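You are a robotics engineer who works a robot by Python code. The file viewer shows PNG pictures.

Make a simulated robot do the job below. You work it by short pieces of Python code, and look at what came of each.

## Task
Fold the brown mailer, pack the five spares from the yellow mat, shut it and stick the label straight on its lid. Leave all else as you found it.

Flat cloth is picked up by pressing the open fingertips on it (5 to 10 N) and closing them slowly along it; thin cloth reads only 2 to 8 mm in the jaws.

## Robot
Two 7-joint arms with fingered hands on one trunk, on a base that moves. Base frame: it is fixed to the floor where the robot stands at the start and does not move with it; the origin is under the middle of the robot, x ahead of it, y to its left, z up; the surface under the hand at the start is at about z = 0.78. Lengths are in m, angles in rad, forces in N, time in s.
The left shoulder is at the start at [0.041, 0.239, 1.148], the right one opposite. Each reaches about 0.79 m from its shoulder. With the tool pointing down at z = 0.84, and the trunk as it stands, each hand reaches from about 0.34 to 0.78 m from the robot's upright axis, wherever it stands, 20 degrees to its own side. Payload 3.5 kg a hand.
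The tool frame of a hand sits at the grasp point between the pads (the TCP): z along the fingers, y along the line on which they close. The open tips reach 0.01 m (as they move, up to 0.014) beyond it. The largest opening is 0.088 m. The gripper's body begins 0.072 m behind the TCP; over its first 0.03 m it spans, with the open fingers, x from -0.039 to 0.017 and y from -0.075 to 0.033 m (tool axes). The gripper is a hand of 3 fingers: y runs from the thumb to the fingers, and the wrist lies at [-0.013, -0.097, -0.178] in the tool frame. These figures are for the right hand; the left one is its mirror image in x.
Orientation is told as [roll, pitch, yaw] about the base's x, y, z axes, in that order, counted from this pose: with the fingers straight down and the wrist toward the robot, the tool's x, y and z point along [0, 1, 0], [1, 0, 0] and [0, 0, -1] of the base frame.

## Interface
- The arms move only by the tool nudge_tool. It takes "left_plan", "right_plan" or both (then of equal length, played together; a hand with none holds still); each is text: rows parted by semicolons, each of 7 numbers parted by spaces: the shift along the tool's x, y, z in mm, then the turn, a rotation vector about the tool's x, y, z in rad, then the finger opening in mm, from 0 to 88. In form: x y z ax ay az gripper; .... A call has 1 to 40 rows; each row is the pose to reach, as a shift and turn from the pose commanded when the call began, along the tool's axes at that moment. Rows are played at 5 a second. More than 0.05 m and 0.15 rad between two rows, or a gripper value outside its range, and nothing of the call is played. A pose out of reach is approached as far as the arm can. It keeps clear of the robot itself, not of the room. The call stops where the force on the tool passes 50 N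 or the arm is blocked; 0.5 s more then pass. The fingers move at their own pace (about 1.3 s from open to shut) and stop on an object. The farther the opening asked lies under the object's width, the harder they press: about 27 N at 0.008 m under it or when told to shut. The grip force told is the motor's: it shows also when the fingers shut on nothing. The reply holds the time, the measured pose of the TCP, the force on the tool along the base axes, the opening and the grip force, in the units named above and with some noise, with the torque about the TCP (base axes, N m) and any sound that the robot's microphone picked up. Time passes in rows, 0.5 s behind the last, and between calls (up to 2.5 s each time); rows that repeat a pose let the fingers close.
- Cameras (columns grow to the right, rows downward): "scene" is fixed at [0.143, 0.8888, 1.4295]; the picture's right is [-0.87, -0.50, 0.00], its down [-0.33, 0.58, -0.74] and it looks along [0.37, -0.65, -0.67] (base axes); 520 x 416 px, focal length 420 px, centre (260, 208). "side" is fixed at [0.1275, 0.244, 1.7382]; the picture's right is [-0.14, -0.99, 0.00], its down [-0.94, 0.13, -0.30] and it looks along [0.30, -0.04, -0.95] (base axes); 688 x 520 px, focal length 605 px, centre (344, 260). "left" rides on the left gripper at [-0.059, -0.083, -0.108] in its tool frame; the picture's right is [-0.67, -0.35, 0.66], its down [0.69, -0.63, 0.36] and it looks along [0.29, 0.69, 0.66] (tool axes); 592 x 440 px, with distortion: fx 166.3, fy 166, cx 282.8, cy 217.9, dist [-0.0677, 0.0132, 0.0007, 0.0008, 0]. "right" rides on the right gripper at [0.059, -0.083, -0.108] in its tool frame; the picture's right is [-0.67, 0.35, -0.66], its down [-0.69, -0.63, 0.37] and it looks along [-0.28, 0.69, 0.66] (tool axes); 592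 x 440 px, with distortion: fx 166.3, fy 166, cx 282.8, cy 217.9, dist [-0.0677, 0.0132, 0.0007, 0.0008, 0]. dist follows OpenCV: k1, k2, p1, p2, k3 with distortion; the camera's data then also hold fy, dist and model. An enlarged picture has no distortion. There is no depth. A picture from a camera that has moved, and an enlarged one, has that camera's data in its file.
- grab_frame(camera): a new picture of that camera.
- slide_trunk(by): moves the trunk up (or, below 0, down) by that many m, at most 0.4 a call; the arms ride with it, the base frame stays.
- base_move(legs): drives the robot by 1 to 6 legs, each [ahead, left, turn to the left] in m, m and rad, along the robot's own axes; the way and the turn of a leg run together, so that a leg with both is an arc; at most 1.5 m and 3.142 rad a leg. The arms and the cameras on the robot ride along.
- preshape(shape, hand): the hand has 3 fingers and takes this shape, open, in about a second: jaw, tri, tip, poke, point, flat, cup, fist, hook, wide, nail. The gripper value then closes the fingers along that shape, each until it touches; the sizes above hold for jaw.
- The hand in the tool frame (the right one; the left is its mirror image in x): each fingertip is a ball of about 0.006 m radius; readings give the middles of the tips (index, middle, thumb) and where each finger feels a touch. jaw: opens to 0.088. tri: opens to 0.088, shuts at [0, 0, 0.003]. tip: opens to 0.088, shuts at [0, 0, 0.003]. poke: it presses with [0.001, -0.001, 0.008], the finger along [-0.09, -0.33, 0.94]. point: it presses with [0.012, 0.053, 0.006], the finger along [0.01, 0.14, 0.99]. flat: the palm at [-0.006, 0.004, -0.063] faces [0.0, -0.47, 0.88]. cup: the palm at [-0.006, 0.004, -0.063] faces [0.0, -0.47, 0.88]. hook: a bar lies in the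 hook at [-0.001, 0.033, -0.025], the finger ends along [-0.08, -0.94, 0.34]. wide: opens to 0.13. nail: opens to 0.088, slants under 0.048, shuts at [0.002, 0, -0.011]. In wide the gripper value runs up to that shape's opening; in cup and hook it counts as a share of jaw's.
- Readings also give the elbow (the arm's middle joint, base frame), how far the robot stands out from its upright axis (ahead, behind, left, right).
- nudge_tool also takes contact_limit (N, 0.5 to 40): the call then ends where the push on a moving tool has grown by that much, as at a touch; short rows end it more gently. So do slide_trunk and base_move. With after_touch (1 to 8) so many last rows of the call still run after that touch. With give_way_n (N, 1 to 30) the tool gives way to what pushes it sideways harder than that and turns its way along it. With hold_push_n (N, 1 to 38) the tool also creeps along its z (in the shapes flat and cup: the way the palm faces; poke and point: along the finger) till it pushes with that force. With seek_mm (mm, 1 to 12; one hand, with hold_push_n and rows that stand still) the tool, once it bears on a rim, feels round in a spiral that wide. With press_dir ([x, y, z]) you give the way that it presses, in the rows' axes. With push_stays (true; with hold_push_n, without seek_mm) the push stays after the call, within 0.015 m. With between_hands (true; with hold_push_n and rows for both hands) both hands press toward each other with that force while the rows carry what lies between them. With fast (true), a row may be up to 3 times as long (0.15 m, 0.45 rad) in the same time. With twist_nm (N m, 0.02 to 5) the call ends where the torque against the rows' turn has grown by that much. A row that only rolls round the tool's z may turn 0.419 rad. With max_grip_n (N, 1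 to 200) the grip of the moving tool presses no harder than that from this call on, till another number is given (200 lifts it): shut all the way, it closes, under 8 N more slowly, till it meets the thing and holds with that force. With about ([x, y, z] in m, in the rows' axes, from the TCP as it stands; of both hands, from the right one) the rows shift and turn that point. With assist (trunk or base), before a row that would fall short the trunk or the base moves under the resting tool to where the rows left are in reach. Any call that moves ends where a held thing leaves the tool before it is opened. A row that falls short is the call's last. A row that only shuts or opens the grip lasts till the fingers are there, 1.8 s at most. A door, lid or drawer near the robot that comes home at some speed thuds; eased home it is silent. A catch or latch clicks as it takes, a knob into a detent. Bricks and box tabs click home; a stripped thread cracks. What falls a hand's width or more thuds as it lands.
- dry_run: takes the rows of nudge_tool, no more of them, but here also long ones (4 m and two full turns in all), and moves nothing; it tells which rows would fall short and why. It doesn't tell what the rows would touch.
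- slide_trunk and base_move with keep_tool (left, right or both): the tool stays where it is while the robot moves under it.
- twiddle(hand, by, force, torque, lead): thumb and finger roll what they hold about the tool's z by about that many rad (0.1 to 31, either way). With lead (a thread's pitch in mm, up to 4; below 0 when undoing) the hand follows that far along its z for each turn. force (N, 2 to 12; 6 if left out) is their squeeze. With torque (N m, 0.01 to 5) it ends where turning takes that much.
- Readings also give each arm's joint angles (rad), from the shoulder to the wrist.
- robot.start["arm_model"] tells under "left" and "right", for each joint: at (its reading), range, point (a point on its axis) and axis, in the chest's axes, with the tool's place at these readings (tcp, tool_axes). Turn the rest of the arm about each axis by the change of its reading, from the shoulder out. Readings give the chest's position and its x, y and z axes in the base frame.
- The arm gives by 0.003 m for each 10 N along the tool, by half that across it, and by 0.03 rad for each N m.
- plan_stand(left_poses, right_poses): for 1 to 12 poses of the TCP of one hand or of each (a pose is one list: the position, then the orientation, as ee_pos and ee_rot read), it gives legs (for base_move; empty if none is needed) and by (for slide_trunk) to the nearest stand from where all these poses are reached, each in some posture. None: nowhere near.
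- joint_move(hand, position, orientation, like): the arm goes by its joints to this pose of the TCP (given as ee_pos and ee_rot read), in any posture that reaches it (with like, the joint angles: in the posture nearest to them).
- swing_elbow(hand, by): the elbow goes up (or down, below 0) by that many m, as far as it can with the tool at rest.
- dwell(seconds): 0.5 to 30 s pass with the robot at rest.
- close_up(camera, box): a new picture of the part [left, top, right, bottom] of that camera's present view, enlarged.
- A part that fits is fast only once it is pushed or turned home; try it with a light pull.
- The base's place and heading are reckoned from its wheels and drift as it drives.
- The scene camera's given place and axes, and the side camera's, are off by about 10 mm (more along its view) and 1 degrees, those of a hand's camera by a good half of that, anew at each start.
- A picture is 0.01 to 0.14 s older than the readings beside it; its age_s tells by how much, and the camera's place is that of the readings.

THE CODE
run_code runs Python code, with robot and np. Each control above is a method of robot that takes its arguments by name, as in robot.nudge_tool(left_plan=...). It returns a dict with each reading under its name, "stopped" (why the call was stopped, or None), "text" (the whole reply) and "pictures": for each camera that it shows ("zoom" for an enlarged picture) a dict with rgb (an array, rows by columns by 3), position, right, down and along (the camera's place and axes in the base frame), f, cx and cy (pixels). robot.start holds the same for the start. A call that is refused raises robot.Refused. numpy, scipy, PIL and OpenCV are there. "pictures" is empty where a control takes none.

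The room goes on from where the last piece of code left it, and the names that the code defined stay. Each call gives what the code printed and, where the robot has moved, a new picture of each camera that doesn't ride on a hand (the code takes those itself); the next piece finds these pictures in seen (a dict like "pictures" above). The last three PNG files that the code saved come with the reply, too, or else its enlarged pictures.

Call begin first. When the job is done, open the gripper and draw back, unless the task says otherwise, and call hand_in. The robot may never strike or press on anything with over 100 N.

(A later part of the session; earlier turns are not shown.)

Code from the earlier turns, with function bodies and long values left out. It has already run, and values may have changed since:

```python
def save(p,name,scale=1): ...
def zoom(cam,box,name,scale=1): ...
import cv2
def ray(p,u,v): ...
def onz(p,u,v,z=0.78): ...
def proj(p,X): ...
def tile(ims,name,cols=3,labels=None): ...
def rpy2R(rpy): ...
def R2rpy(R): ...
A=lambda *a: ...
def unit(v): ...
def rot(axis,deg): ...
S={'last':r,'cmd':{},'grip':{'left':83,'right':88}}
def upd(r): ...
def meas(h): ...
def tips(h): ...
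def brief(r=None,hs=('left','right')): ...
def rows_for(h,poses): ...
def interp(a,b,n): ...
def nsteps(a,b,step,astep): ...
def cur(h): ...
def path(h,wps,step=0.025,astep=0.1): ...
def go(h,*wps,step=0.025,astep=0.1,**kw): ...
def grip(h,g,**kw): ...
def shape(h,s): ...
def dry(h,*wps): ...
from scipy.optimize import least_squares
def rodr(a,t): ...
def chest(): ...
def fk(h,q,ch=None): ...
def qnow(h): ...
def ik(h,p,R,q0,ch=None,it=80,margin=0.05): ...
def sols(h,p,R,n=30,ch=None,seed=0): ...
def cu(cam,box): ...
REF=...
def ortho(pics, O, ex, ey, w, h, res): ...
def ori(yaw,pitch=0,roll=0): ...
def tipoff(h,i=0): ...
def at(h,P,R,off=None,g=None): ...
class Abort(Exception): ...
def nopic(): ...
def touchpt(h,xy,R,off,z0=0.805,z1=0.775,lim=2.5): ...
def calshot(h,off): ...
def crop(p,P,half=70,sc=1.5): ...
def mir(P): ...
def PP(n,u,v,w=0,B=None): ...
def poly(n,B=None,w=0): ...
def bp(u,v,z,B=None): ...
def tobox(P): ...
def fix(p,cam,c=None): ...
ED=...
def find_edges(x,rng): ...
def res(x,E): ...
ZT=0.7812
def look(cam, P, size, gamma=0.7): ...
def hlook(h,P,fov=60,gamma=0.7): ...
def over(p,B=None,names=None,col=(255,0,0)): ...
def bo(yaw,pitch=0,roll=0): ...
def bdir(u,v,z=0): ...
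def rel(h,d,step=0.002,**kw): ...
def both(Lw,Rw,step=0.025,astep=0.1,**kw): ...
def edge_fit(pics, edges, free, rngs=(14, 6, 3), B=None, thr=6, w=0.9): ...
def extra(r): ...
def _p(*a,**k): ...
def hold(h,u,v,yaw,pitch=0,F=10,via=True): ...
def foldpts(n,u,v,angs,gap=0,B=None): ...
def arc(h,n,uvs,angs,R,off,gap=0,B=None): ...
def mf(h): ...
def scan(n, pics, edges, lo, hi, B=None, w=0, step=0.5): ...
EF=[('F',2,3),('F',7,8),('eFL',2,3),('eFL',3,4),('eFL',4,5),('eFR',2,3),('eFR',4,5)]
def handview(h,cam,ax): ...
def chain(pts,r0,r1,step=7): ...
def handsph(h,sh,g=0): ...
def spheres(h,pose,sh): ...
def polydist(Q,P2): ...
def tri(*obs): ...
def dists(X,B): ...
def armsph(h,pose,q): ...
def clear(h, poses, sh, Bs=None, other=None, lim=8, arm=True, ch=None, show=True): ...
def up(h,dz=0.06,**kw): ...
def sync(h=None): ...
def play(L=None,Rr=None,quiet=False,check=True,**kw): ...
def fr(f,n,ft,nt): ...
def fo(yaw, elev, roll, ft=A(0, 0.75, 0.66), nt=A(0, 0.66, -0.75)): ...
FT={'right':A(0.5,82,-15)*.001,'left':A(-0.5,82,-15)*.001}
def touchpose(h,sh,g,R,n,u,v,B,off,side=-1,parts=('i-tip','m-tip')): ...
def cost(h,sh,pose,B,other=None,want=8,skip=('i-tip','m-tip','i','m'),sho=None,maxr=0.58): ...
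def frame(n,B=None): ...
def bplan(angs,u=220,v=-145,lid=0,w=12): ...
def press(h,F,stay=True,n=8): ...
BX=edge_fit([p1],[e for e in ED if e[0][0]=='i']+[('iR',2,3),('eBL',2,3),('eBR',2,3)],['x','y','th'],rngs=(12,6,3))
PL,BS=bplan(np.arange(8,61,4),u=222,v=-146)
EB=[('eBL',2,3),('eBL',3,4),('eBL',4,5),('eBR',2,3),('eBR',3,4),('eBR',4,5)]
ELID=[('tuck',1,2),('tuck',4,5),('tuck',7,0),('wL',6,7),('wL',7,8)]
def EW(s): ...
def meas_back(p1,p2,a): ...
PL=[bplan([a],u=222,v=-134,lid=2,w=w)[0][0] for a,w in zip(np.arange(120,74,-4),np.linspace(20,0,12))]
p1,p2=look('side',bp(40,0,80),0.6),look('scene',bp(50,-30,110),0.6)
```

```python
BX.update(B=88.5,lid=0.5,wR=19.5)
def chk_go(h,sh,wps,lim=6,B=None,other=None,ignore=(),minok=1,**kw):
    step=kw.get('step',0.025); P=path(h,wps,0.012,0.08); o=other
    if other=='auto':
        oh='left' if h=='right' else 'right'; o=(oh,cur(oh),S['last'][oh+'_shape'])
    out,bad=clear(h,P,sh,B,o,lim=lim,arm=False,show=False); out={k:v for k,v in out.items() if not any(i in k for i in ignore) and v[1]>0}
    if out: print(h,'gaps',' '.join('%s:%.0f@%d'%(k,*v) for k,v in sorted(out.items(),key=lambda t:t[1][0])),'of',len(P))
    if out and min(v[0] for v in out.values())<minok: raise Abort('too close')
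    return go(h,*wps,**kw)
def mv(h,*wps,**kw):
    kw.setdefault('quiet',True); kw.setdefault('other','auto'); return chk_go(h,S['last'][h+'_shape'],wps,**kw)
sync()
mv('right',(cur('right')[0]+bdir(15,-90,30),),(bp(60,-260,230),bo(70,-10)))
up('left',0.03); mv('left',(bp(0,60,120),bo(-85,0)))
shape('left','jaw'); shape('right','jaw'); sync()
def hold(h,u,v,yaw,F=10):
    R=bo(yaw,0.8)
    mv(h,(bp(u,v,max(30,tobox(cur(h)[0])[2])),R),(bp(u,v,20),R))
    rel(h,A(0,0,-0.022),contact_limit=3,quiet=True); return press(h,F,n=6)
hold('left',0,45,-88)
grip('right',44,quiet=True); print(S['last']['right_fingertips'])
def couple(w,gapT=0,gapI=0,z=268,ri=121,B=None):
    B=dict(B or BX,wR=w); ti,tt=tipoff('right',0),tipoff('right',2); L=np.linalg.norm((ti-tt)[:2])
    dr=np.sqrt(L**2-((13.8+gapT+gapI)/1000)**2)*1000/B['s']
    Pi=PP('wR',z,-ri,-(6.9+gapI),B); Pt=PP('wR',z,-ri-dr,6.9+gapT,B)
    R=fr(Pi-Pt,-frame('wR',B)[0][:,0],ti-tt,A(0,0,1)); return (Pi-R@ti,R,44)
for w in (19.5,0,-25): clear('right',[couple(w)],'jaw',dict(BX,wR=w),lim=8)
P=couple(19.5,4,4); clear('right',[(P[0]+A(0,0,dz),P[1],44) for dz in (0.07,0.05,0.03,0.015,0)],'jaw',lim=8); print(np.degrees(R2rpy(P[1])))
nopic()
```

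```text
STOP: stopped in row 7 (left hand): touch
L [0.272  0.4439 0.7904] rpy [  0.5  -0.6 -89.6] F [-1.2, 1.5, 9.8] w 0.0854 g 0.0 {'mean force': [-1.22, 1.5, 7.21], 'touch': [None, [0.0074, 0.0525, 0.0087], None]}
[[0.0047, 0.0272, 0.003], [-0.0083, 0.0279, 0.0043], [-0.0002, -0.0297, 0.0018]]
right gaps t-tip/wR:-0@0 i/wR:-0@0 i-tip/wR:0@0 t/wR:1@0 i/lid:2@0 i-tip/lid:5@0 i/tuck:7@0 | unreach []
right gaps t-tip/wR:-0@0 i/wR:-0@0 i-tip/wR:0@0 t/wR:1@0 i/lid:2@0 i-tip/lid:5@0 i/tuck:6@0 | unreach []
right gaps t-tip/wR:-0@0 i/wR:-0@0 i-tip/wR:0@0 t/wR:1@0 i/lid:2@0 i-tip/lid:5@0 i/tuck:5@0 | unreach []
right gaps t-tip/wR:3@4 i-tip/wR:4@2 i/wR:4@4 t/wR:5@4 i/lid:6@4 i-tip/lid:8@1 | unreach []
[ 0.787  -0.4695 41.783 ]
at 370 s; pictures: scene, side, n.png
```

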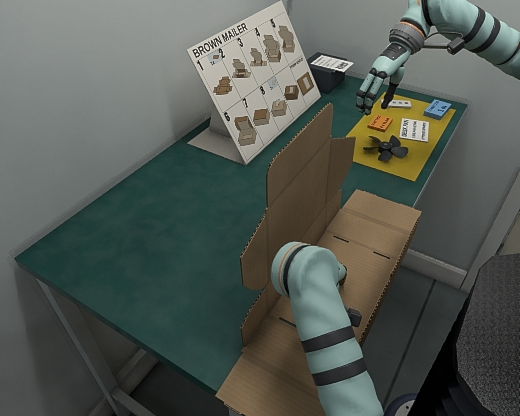

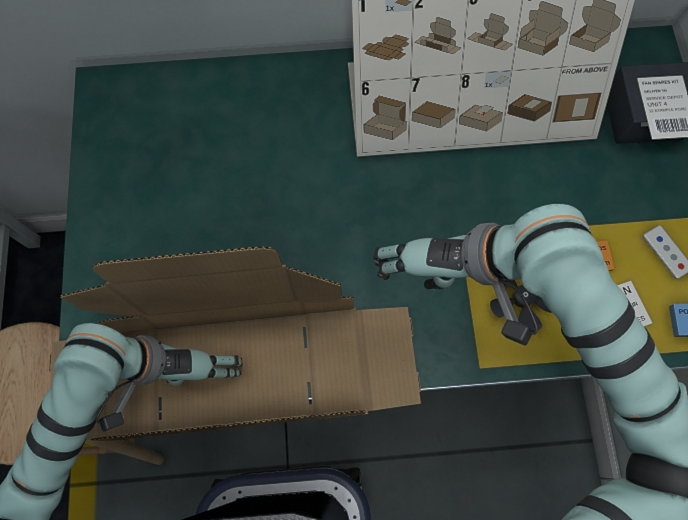

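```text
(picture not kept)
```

```python
grip('right',37,quiet=True); print(S['last']['right_fingertips'])
def couple(w,gapT=0,gapI=0,z=268,ri=120,B=None):
    B=dict(B or BX,wR=w); ti,tt=tipoff('right',0),tipoff('right',2); L=np.linalg.norm((ti-tt)[:2])
    dr=np.sqrt(L**2-((13.8+gapT+gapI)/1000)**2)*1000/B['s']
    Pi=PP('wR',z,-ri,-(6.9+gapI),B); Pt=PP('wR',z,-ri-dr,6.9+gapT,B)
    R=fr(Pi-Pt,-frame('wR',B)[0][:,0],ti-tt,A(0,0,1)); return (Pi-R@ti,R,None)
p1,p2=look('side',bp(40,0,80),0.6),look('scene',bp(50,-30,110),0.6); meas_back(p1,p2,90)
BX.update(B=88.5); BX['lid']=scan('lid',[p1,p2],ELID,-10,10)
P=couple(19.5,6,6)
mv('right',(P[0]+A(0,0,0.08),P[1]))
mv('right',P,step=0.006,contact_limit=2.5)
r=go('right',*[couple(w) for w in np.linspace(19,-22,11)],contact_limit=5)
p1,p2=look('side',bp(60,-60,120),0.45),look('scene',bp(60,-80,130),0.45); BX['wR']=scan('wR',[p1,p2],EW('R'),-35,20)
tile([over(p1),over(p2)],'a.png',2)
```

```text
[[0.0048, 0.0243, 0.0035], [-0.0093, 0.0244, 0.0029], [0.0001, -0.0248, 0.0023]]
scan B [(87.0, 79), (88.0, 78), (90.5, 70)]
scan lid [(2.0, 397), (-3.5, 237), (27.0, 234)]
scan wR [(22.5, 102), (19.5, 94), (27.5, 25)]
scan lid [(0.0, 379), (-5.5, 240), (-7.5, 44)]
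right gaps t-tip/wR:3@6 i-tip/wR:4@2 t/wR:6@6 of 7
R [0.3703 0.2556 0.9673] rpy [ 1.8 -1.  87.8] F [-0.8, -0.2, 0.6] w 0.0377 g 0.0 {'touch': [[0.0127, 0.0288, -0.042], None, [-0.0058, -0.0225, 0.0023]]}
scan wR [(-19.0, 173), (-23.0, 172), (-21.5, 130)]
at 379 s; pictures: scene, side, a.png
```

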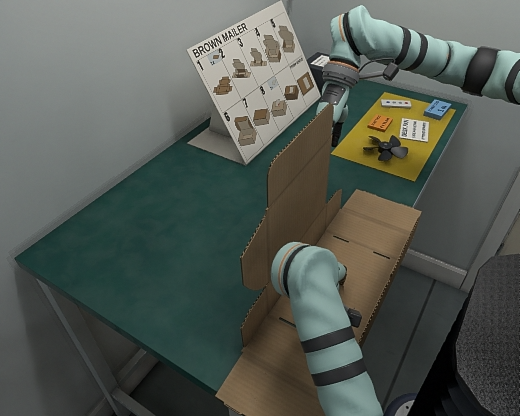

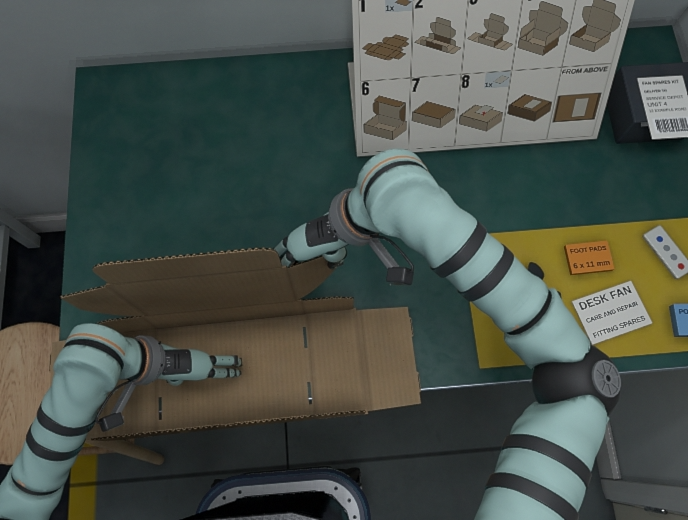

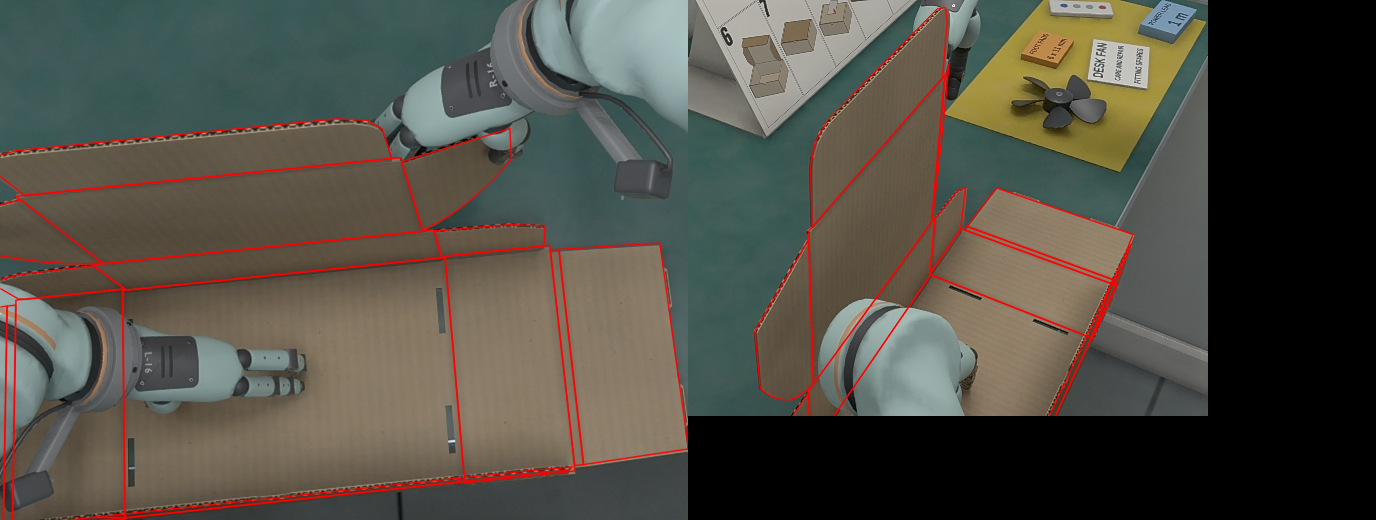

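```python
r=go('right',*[couple(w) for w in (-15,-10,-5,0)],couple(5,5,3),couple(10,6,6),quiet=True); brief(r,('right',))
p1,p2=look('side',bp(60,-60,120),0.45),look('scene',bp(60,-80,130),0.45); BX['wR']=scan('wR',[p1,p2],EW('R'),-35,20)
tile([over(p1),over(p2)],'a.png',2)
```

```text
R [0.3514 0.2556 0.9698] rpy [ 0.7 -0.3 40.4] F [0.4, -0.1, 0.3] w 0.0364 g 0.0 
scan wR [(-2.0, 170), (10.0, 104), (6.5, 75)]
at 382 s; pictures: scene, side, a.png
```

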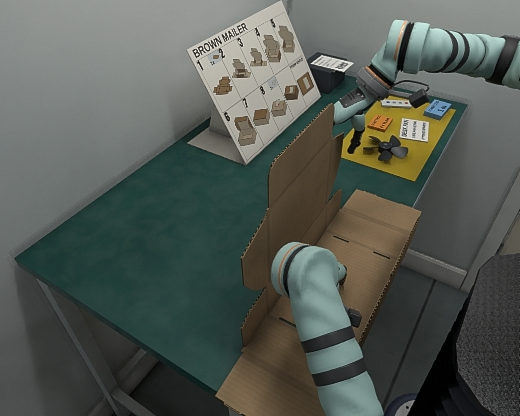

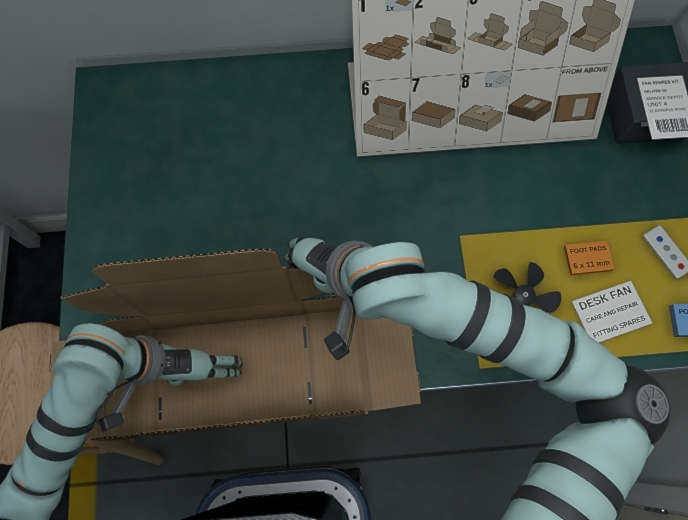

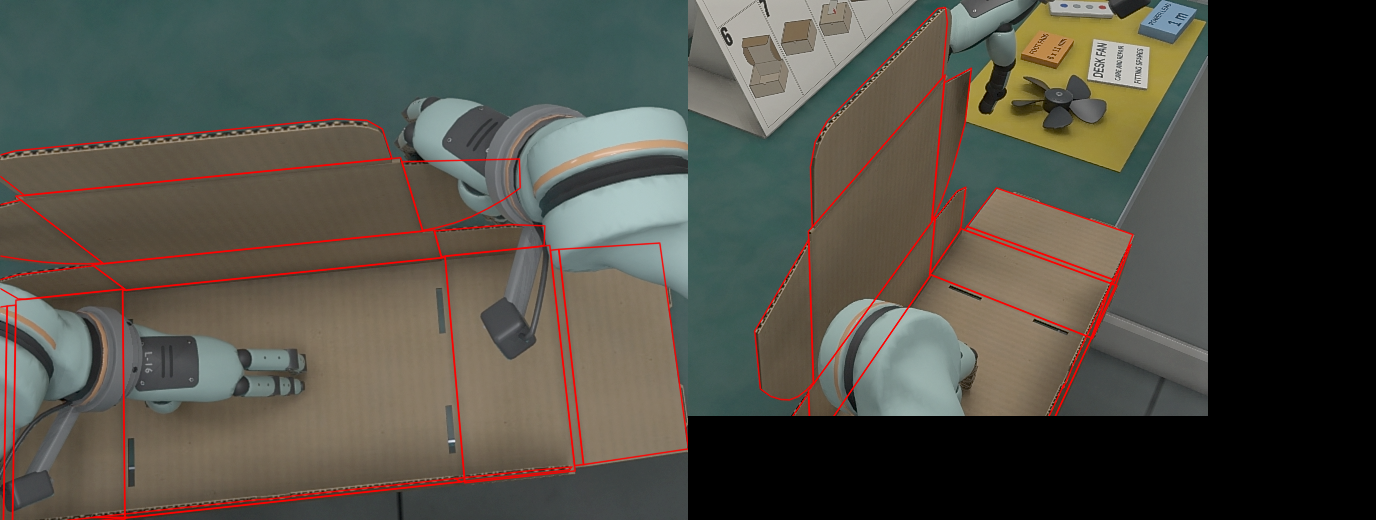

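```python
r=go('right',couple(0,3,3),*[couple(w) for w in (-5,-10,-15,-20,-25,-30)],quiet=True,contact_limit=6)
r=go('right',*[couple(w) for w in (-25,-20,-15,-10)],couple(-5,5,3),couple(0,6,6),quiet=True)
up('right',0.07); BX['wR']=-8
mv('right',(bp(60,-270,240),bo(75,-10)),(bp(90,-290,120),bo(90,-25)))
shape('right','point'); sync('right')
p1,p2=look('side',bp(20,0,60),0.55),look('scene',bp(40,-80,80),0.45); BX['wR']=scan('wR',[p1,p2],EW('R'),-35,20)
BX['B']=scan('B',[p1,p2],EB+ELID,80,98); BX['F']=scan('F',[p1,p2],EF,75,100)
PT={'right':A(0.012,0.0535,0.0),'left':A(-0.012,0.0535,0.0)}
def earplan(h,n,angs,keys,r=52,z=38,gap=0):
    sg=1 if n[-1]=='L' else -1; u=(82.5+z)*(1 if n[1]=='B' else -1); K=np.array(keys,float); BS=[dict(BX,**{n:a}) for a in angs]
    return [at(h,PP(n,u,sg*(118.7+r),-(6.9+gap),B),bo(*[np.interp(B[n],K[:,0],K[:,k]) for k in (1,2,3)]),PT[h],0) for B in BS],BS
KB=[(0,108,-35,0),(40,95,-35,0),(90,80,-33,0),(130,70,-30,0)]
PL,BS=earplan('right','eBR',np.arange(0,131,10),KB); clear('right',PL,'point',BS,other=('left',cur('left'),'jaw'),lim=12)
KF=[(0,60,-35,0),(40,75,-35,0),(90,90,-33,0),(130,100,-30,0)]
PL,BS=earplan('right','eFR',np.arange(0,131,10),KF); clear('right',PL,'point',[dict(B,eBR=90) for B in BS],other=('left',cur('left'),'jaw'),lim=12)
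tile([over(p1),over(p2)],'a.png',2)
```

```text
scan wR [(-6.0, 116), (-5.0, 105), (-23.0, 21)]
scan B [(88.5, 456), (84.0, 162), (83.0, 90)]
scan F [(89.0, 467), (84.5, 142), (93.5, 115)]
right gaps i-tip/eBR:-0@13 i/eBR:4@0 t-tip/eBR:9@0 | unreach []
right gaps i-tip/eFR:-0@13 i/eFR:4@0 m/eBR:8@13 m/eFR:10@0 | unreach []
at 392 s; pictures: scene, side, a.png
```

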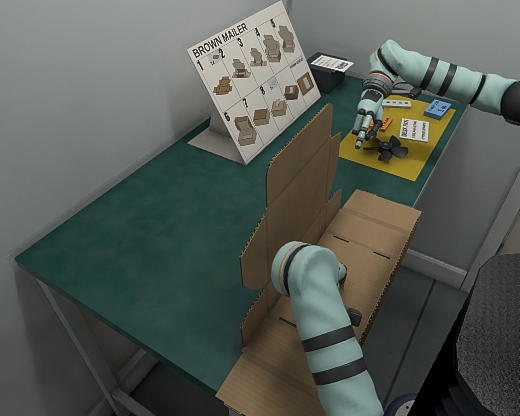

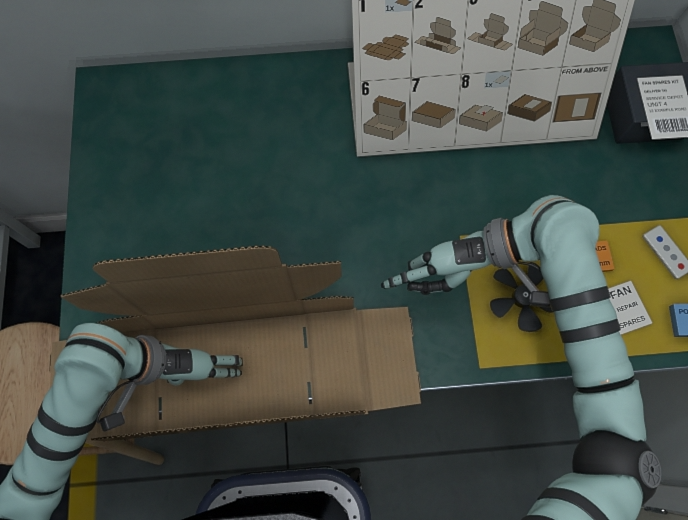

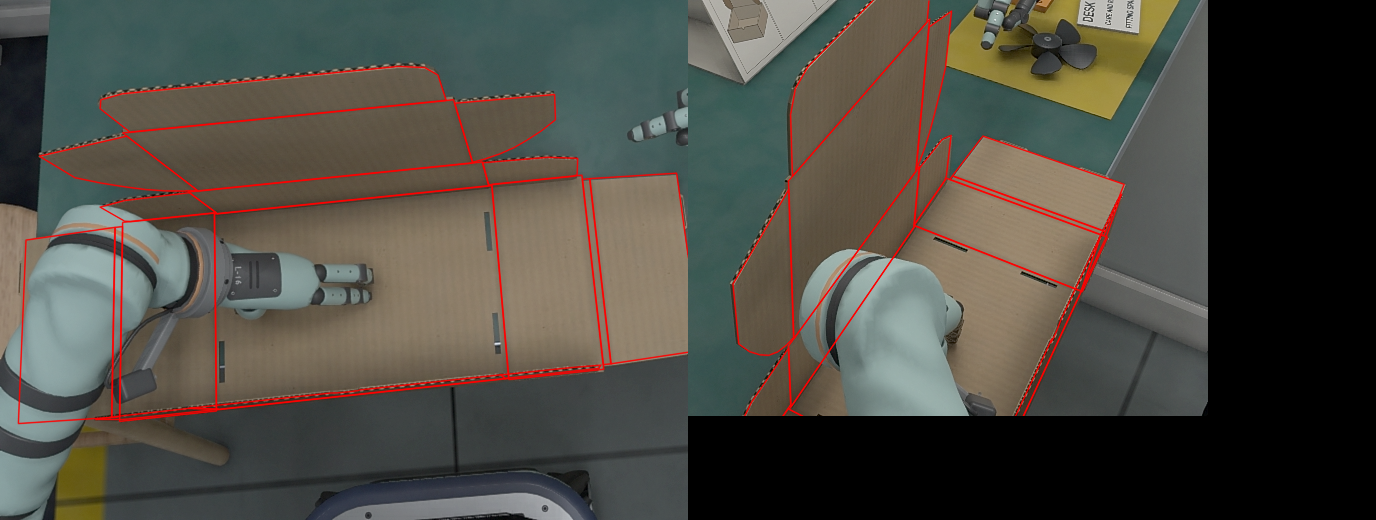

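```python
def EE(n): return [(n,2,3),(n,3,4),(n,4,5)]
def fold_ear(h,n,keys,peak,a0=0,z=30):
    PT[h]=0.5*PT[h]+0.5*tipoff(h)
    st=earplan(h,n,[a0],keys,z=z,gap=12)[0][0]; back=-(st[1]@A(0,0.8,0.6)); back[2]=0; back=unit(back)
    mv(h,(st[0]+back*0.05+A(0,0,0.015),st[1]),(st[0],st[1]),step=0.015)
    PL,BS=earplan(h,n,np.linspace(a0,peak,int((peak-a0)/6)+2),keys,z=z)
    r=go(h,*PL,step=0.006,contact_limit=5)
    return r
def ear_off(h,n,keys,peak,z=30):
    PL,BS=earplan(h,n,np.linspace(peak-5,78,8),keys,z=z); go(h,*PL,step=0.008,quiet=True)
    sg=1 if h=='left' else -1; go(h,(cur(h)[0]+bdir(0,sg*60,30),),quiet=True)
def views(P,s1=0.4,s2=0.35):
    global p1,p2
    p1,p2=look('side',P,s1),look('scene',P,s2)
def show(name='a.png',names=None): tile([over(p1,names=names),over(p2,names=names)],name,2)
r=fold_ear('right','eBR',KB,123)
views(bp(20,-110,40)); scan('eBR',[p1,p2],EE('eBR'),100,140)
ear_off('right','eBR',KB,123)
views(bp(20,-110,40)); BX['B']=scan('B',[p1,p2],EB[:3]+ELID+EW('R'),78,98); BX['eBR']=scan('eBR',[p1,p2],EE('eBR'),70,110); show()
```

```text
Traceback (most recent call last):
  File "code42", line 12, in mv
    kw.setdefault('quiet',True); kw.setdefault('other','auto'); return chk_go(h,S['last'][h+'_shape'],wps,**kw)
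                                                                       ~~~~~~^^^^^^^^^^^^^^^^^^^^^^^^^^^^^^^^^^
  File "code42", line 10, in chk_go
    return go(h,*wps,**kw)
  File "code6", line 65, in go
    return play(**{'L' if h=='left' else 'Rr':P},**kw)
  File "code33", line 14, in play
    if 'short' in t: raise Abort(str(len(idx))+' rows; '+' | '.join(l for l in t.split('\n') if 'fingertips' not in l))
                     ^^^^^^^^^^^^^^^^^^^^^^^^^^^^^^^^^^^^^^^^^^^^^^^^^^^^^^^^^^^^^^^^^^^^^^^^^^^^^^^^^^^^^^^^^^^^^^^^^^
Abort: 13 rows; right hand would fall short: row 8, 9, 10, 11, 12, 13 (row 8: the arm is stretched; short by 0.007 m and 0.017 rad; the last pose is in reach with the trunk moved by -0.1 m; with assist the robot looks for a place from which the rows are in reach)
at 392 s; pictures: scene, side
```

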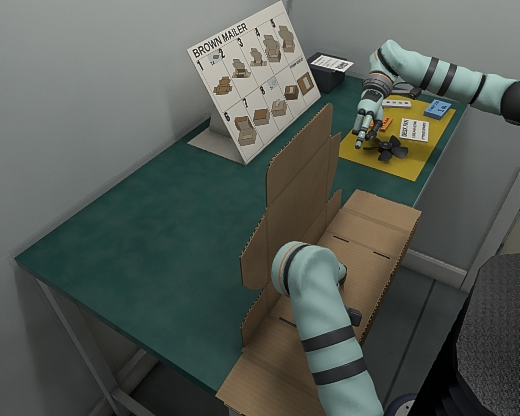

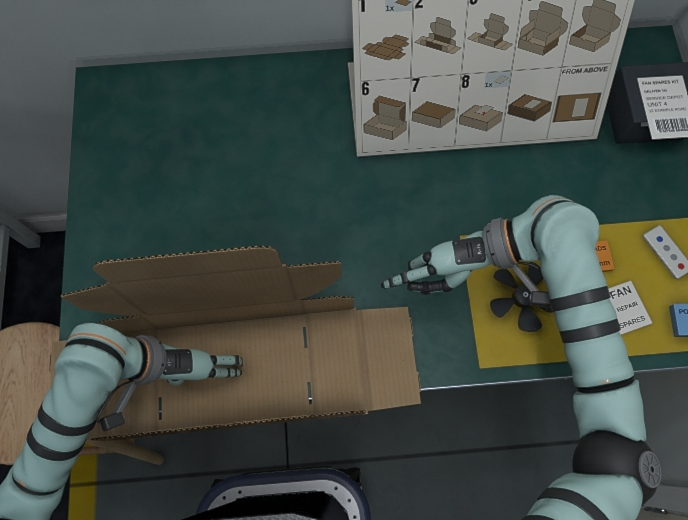

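```python
ms=fix(REF['mat_side'],'side'); mc=fix(REF['mat_scene'],'scene')
T=lambda a,b: tri((ms,a[0]/1.5,a[1]/1.5),(mc,*b))
FAN=T((329,409),(221,215)); print('fan top',FAN)
print('pads',T((683,177),(196,114)),T((712,301),(244,128)),T((501,192),(160,148)))
print('book',T((786,351),(275,128)),T((877,533),(365,140)),T((619,626),(362,205)),T((530,438),(265,190)))
print('remote',T((909,169),(229,74)),T((1002,287),(290,77)))
OBS={'fan':(FAN[:2],0.066,FAN[2]+0.002),'pads':(A(0.385,-0.2),0.05,ZT+0.025),'book':(A(0.30,-0.21),0.065,ZT+0.01),'remote':(A(0.38,-0.33),0.06,ZT+0.022),'lead':(A(0.26,-0.36),0.06,ZT+0.03)}
_d0=dists
def dists(X,B):
    D=_d0(X,B)
    for k,(c,rr,zt) in OBS.items(): D[k]=np.hypot(np.maximum(0,np.linalg.norm(X[:,:2]-c,axis=1)-rr),np.maximum(0,X[:,2]-zt))-X[:,3]
    return D
KB=[(0,100,-27,0),(40,92,-28,0),(90,80,-30,0),(130,70,-28,0)]
def fold_ear(h,n,keys,peak,a0=0,z=32):
    PT[h]=0.5*PT[h]+0.5*tipoff(h); sg=1 if h=='left' else -1
    st=earplan(h,n,[a0],keys,z=z,gap=10)[0][0]
    PL,BS=earplan(h,n,np.linspace(a0,peak,int((peak-a0)/6)+2),keys,z=z); clear(h,PL,'point',BS,lim=12)
    mv(h,(st[0]+bdir(0,sg*40,15),st[1]),(st[0],st[1]),step=0.015)
    return go(h,*PL,step=0.006,contact_limit=5)
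r=fold_ear('right','eBR',KB,123)
views(bp(20,-110,40)); scan('eBR',[p1,p2],EE('eBR'),100,140)
ear_off('right','eBR',KB,123)
views(bp(20,-110,40)); BX['B']=scan('B',[p1,p2],EB[:3]+ELID+EW('R'),78,98); BX['eBR']=scan('eBR',[p1,p2],EE('eBR'),70,110); show()
```

```text
fan top [ 0.3305 -0.0686  0.8033]
pads [ 0.4011 -0.2228  0.7955] [ 0.3557 -0.222   0.7935] [ 0.4068 -0.1536  0.7955]
book [ 0.335  -0.2479  0.7861] [ 0.263  -0.2611  0.788 ] [ 0.2416 -0.1597  0.788 ] [ 0.3143 -0.1447  0.7878]
remote [ 0.3963 -0.3095  0.793 ] [ 0.3468 -0.3309  0.7925]
right gaps i-tip/eBR:0@0 i/eBR:2@0 t-tip/eBR:5@0 | unreach []
R [0.2986 0.2543 0.7879] rpy [  0.1 -28.5  70.8] F [-0.6, -1.4, -0.2] w 0.0806 g 0.2 {'touch': [[0.0098, 0.058, 0.0042], None, None]}
scan eBR [(120.5, 142), (122.5, 127), (127.0, 79)]
scan B [(85.5, 156), (95.5, 109), (91.5, 88)]
scan eBR [(79.5, 187), (81.0, 177), (87.0, 61)]
at 406 s; pictures: scene, side, a.png
```

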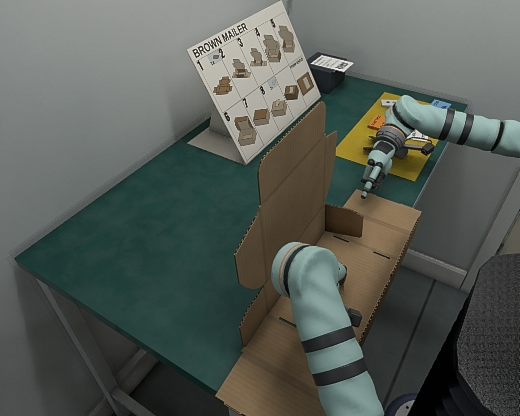

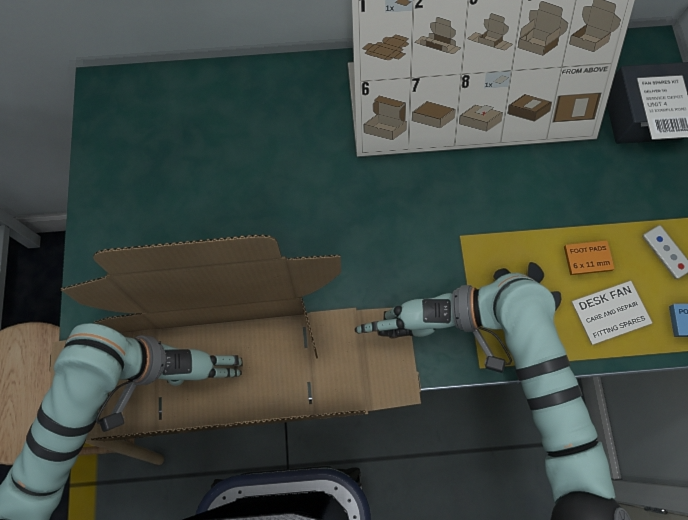

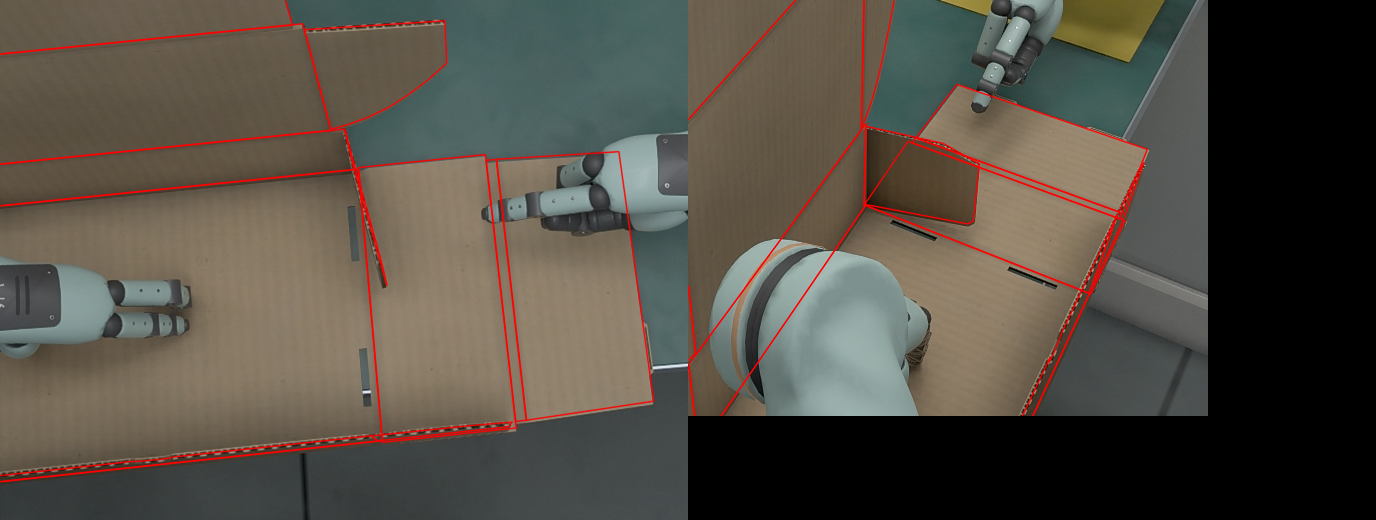

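```python
KB=KB[:-1]+[(140,66,-28,0)]
r=fold_ear('right','eBR',KB,136,a0=76)
views(bp(20,-110,40)); BX['B']=scan('B',[p1,p2],EB[:3]+ELID+EW('R'),74,98); scan('eBR',[p1,p2],EE('eBR'),110,150)
ear_off('right','eBR',KB,136)
views(bp(20,-110,40)); BX['B']=scan('B',[p1,p2],EB[:3]+ELID+EW('R'),74,98); BX['eBR']=scan('eBR',[p1,p2],EE('eBR'),70,110)
KF=[(0,64,-27,0),(40,78,-28,0),(90,92,-30,0),(140,108,-28,0)]
mv('right',(bp(-40,-290,90),bo(70,-28)))
r=fold_ear('right','eFR',KF,130)
EF0=[('F',2,3),('F',7,8)]
views(bp(-20,-110,40)); BX['F']=scan('F',[p1,p2],EF0,74,98); scan('eFR',[p1,p2],EE('eFR'),110,150)
ear_off('right','eFR',KF,130)
views(bp(-20,-110,40)); BX['F']=scan('F',[p1,p2],EF0,74,98); BX['eFR']=scan('eFR',[p1,p2],EE('eFR'),70,110); show()
```

```text
right gaps i-tip/eBR:-1@0 i/eBR:8@0 | unreach []
R [0.3035 0.2652 0.792 ] rpy [  0.1 -28.4  65.8] F [-0.5, -0.7, -0.4] w 0.0806 g 0.1 {'touch': [[0.008, 0.0573, 0.0033], None, None]}
scan B [(84.0, 164), (96.0, 119), (90.0, 82)]
scan eBR [(132.5, 157), (137.0, 131), (134.5, 97)]
scan B [(83.5, 146), (95.5, 112), (96.5, 112)]
scan eBR [(88.0, 186), (90.0, 174), (96.5, 42)]
right gaps i-tip/eFR:-1@22 i/eFR:3@0 m/eFR:8@0 m/eBR:8@21 | unreach []
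R [0.2523 0.268  0.7893] rpy [ -0.7 -28.4 103.9] F [1.5, -0.8, 0.0] w 0.0808 g 0.1 {'touch': [[0.0149, 0.0562, 0.0048], None, None]}
scan F [(90.5, 406), (89.0, 300), (84.0, 132)]
scan eFR [(129.5, 199), (134.0, 121), (136.5, 94)]
scan F [(88.5, 354), (87.0, 327), (85.5, 271)]
scan eFR [(86.5, 205), (84.0, 201), (92.5, 81)]
at 429 s; pictures: scene, side, a.png
```

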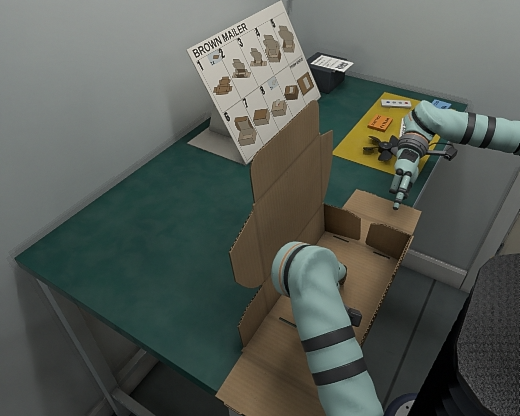

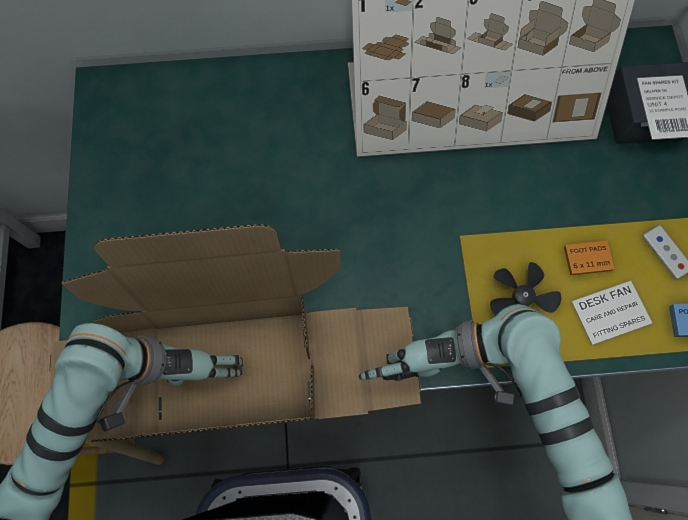

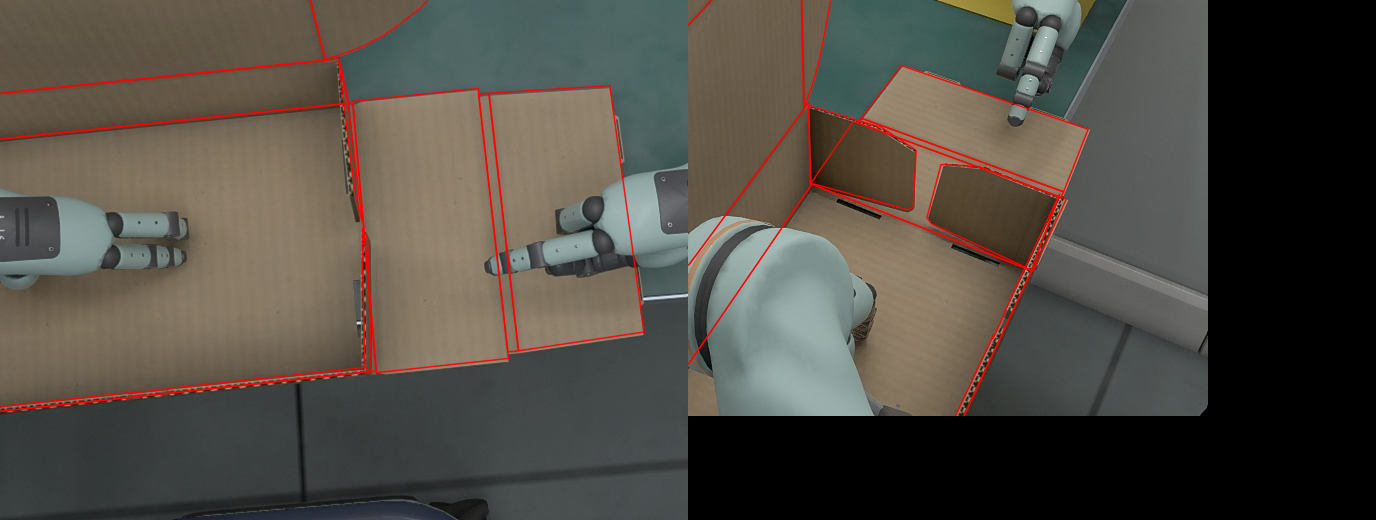

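```python
r=fold_ear('right','eFR',KF,138,a0=80); ear_off('right','eFR',KF,138)
def slotfit(p,upd_=True):
    # pose of the base from the dark slots in a side picture
    f=cv2.GaussianBlur(p['rgb'].astype(np.float32),(0,0),0.7); g=(f[...,0]-f[...,2])/(f.sum(2)+20); obs=[]
    for u in (44,-44):
        for v in (115.3,-115.3):
            O=PP('base',u+28,v+12,0.9); R=frame('base')[0]
            im=ortho([dict(p,rgb=np.clip(np.repeat(g[...,None],3,2)*1000,0,255))],O,-R[:,1],-R[:,0],96,224,0.00025)[...,0].astype(np.float32)
            T=np.ones((160,42),np.float32); T[12:148,12:30]=0
            m=cv2.matchTemplate(im,T,cv2.TM_CCOEFF_NORMED); _,mx,_,loc=cv2.minMaxLoc(m)
            if mx>0.62: obs.append((A(u,v)*0.001*BX['s'],(O-R[:,1]*(loc[0]+20.5)*0.00025-R[:,0]*(loc[1]+79.5)*0.00025)[:2],round(mx,2)))
    if len(obs)<2: print('slots',len(obs)); return
    def f(x): return np.r_[np.concatenate([(rot((0,0,1),x[2])[:2,:2]@a+x[:2]-b)*1000 for a,b,_ in obs]),(x[2]-BX['th'])*0.2]
    s=least_squares(f,[BX['x'],BX['y'],BX['th']],x_scale=[.001,.001,1]); print('slots',[o[2] for o in obs],s.x,'res',np.abs(s.fun).max().round(2))
    if upd_: BX.update(x=s.x[0],y=s.x[1],th=s.x[2])
p=look('side',bp(0,0,0),0.4); slotfit(p)
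views(bp(0,-115,40),0.25,0.25); BX['F']=scan('F',[p1,p2],EF0,74,98); BX['B']=scan('B',[p1,p2],[('B',1,2),('B',3,0),('lid',3,0)]+EW('R'),74,98)
for n in ('eFR','eBR'): BX[n]=scan(n,[p2],EE(n)+[(n,0,1)],70,110)
tile([p1['im'],over(p1),over(p2)],'a.png',3) if False else tile([p1['im'],over(p2)],'a.png',2)
```

```text
right gaps i-tip/eFR:-1@10 i/eFR:7@10 m/eBR:8@8 palm/eBR:9@10 | unreach []
R [0.2511 0.2754 0.7909] rpy [ -0.3 -28.4 106.5] F [-0.1, -1.4, 0.3] w 0.0808 g 0.0 {'touch': [[0.015, 0.0574, 0.003], None, None]}
slots 1
scan F [(86.5, 533), (85.0, 252), (84.0, 127)]
scan B [(84.0, 122), (80.5, 104), (75.0, 74)]
scan eFR [(95.5, 212), (93.5, 212), (97.0, 204)]
scan eBR [(88.5, 215), (90.0, 214), (87.5, 212)]
at 437 s; pictures: scene, side, a.png
```

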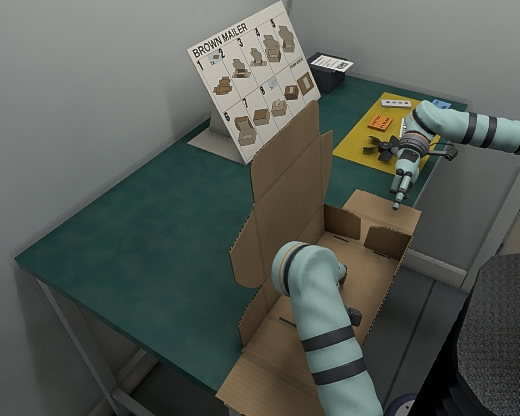

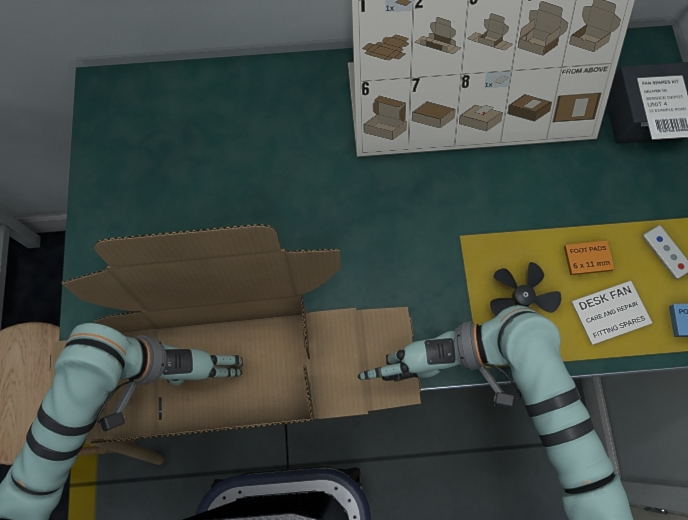

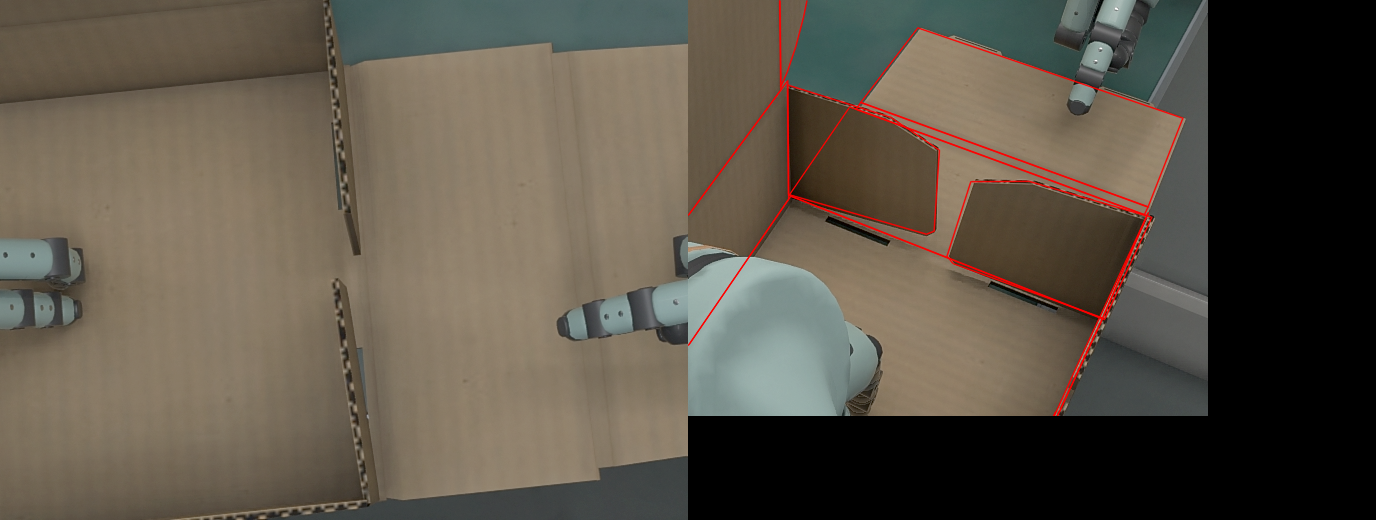

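```python
BX.update(eBR=91,eFR=93.7,B=84,F=86.5)
up('left',0.11); mv('left',(bp(0,260,130),bo(-88,-15)))
mv('right',(bp(-10,-220,140),bo(88,-10))); shape('right','jaw'); shape('left','point'); sync()
p=look('side',bp(0,0,0),0.7); BX=edge_fit([p],[e for e in ED if e[0][0]=='i']+[('oR',1,2),('oR',3,0),('oL',1,2),('oL',3,0),('iR',2,3),('iL',2,3)],['x','y','th'],rngs=(6,3,2))
slotfit(look('side',bp(0,60,0),0.3),False)
mv('right',(bp(0,-40,125),bo(88,0)))
hold('right',0,-40,88)
KBL=[(a,-y,p_,r_) for a,y,p_,r_ in KB]; KFL=[(a,-y,p_,r_) for a,y,p_,r_ in KF]
mv('left',(bp(60,290,100),bo(-95,-27)))
r=fold_ear('left','eBL',KBL,135)
ear_off('left','eBL',KBL,135)
mv('left',(bp(-40,290,90),bo(-70,-28)),B=dict(BX,eBL=90))
views(bp(20,110,40)); BX['B']=scan('B',[p1,p2],ELID+EW('R'),70,98); BX['eBL']=scan('eBL',[p1,p2],EE('eBL'),70,110); show()
```

```text
fit 33 inl 32 {'x': 0.2707, 'y': 0.3991, 'th': -1.5}
slots [0.95, 0.94] [ 0.2705  0.3996 -1.5126] res 0.5
  STOP: stopped in row 6 (right hand): touch
R [0.271  0.361  0.7918] rpy [-0.1 -0.3 86.6] F [0.0, -1.2, 11.0] w 0.081 g 0.1 {'mean force': [-0.04, -1.69, 8.17], 'touch': [None, [-0.0078, 0.0524, 0.0098], None]}
left gaps i-tip/eBL:-0@22 i/eBL:1@0 t-tip/eBL:4@0 | unreach []
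L [0.3087 0.5319 0.7924] rpy [  0.  -28.1 -68.8] F [-1.3, 1.1, 1.0] w 0.0807 g 0.0 {'touch': [[-0.0092, 0.0565, 0.0056], None, None]}
scan B [(80.5, 219), (95.0, 82), (77.0, 75)]
scan eBL [(93.5, 195), (89.5, 51), (88.5, 49)]
at 479 s; pictures: scene, side, a.png
```

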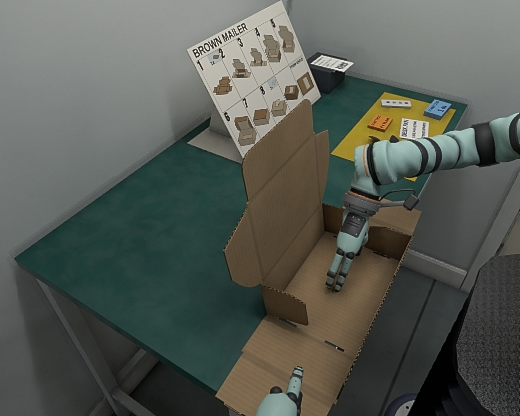

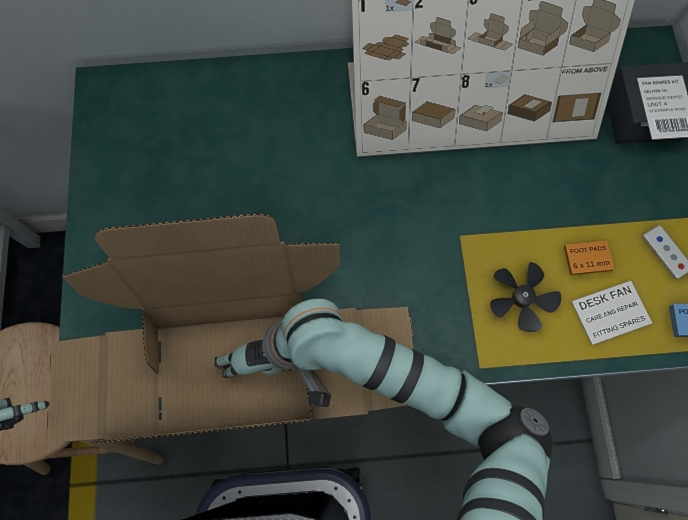

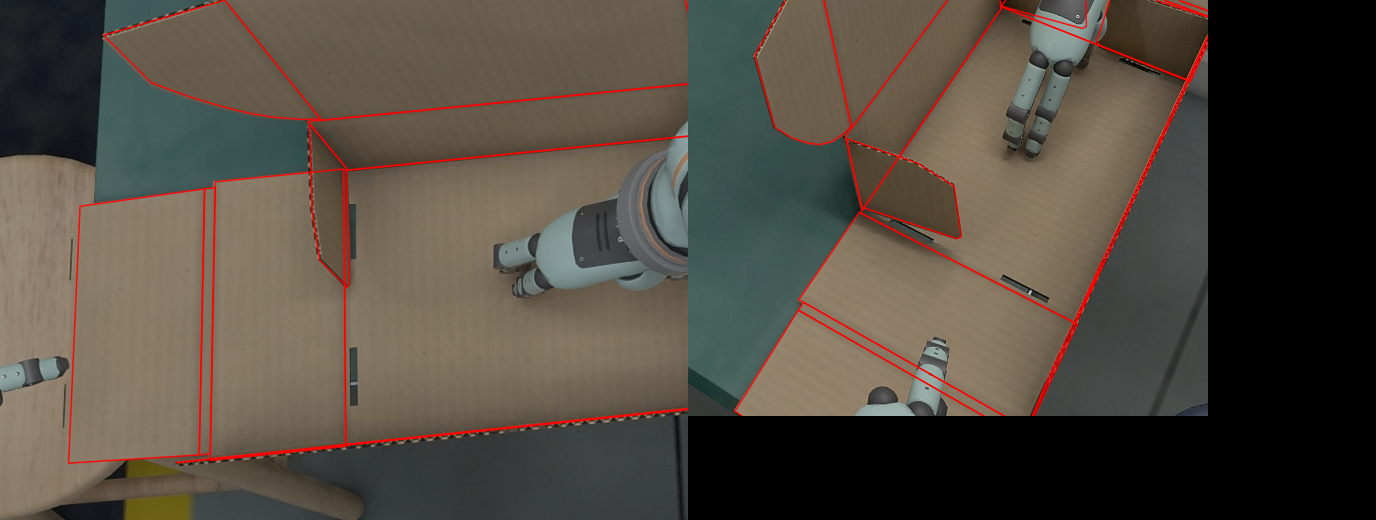

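```python
BX['F']=scan('F',[p1,p2],EF0+EE('eFL'),74,98)
r=fold_ear('left','eFL',KFL,134)
ear_off('left','eFL',KFL,134)
views(bp(-20,100,40)); BX['F']=scan('F',[p1,p2],EF0,70,98); BX['eFL']=scan('eFL',[p1,p2],EE('eFL'),70,110); show()
```

```text
scan F [(86.0, 688), (87.5, 417), (84.5, 350)]
left gaps i-tip/eFL:-0@15 i/eFL:2@0 m/eFL:8@0 | unreach []
L [0.2563 0.5276 0.7921] rpy [   0.3  -28.2 -107.6] F [0.9, 1.4, 0.5] w 0.0807 g 0.1 {'touch': [[-0.0157, 0.057, 0.004], None, None]}
scan F [(86.5, 457), (88.0, 340), (97.0, 23)]
scan eFL [(94.0, 176), (86.5, 21), (84.5, 16)]
at 500 s; pictures: scene, side, a.png
```

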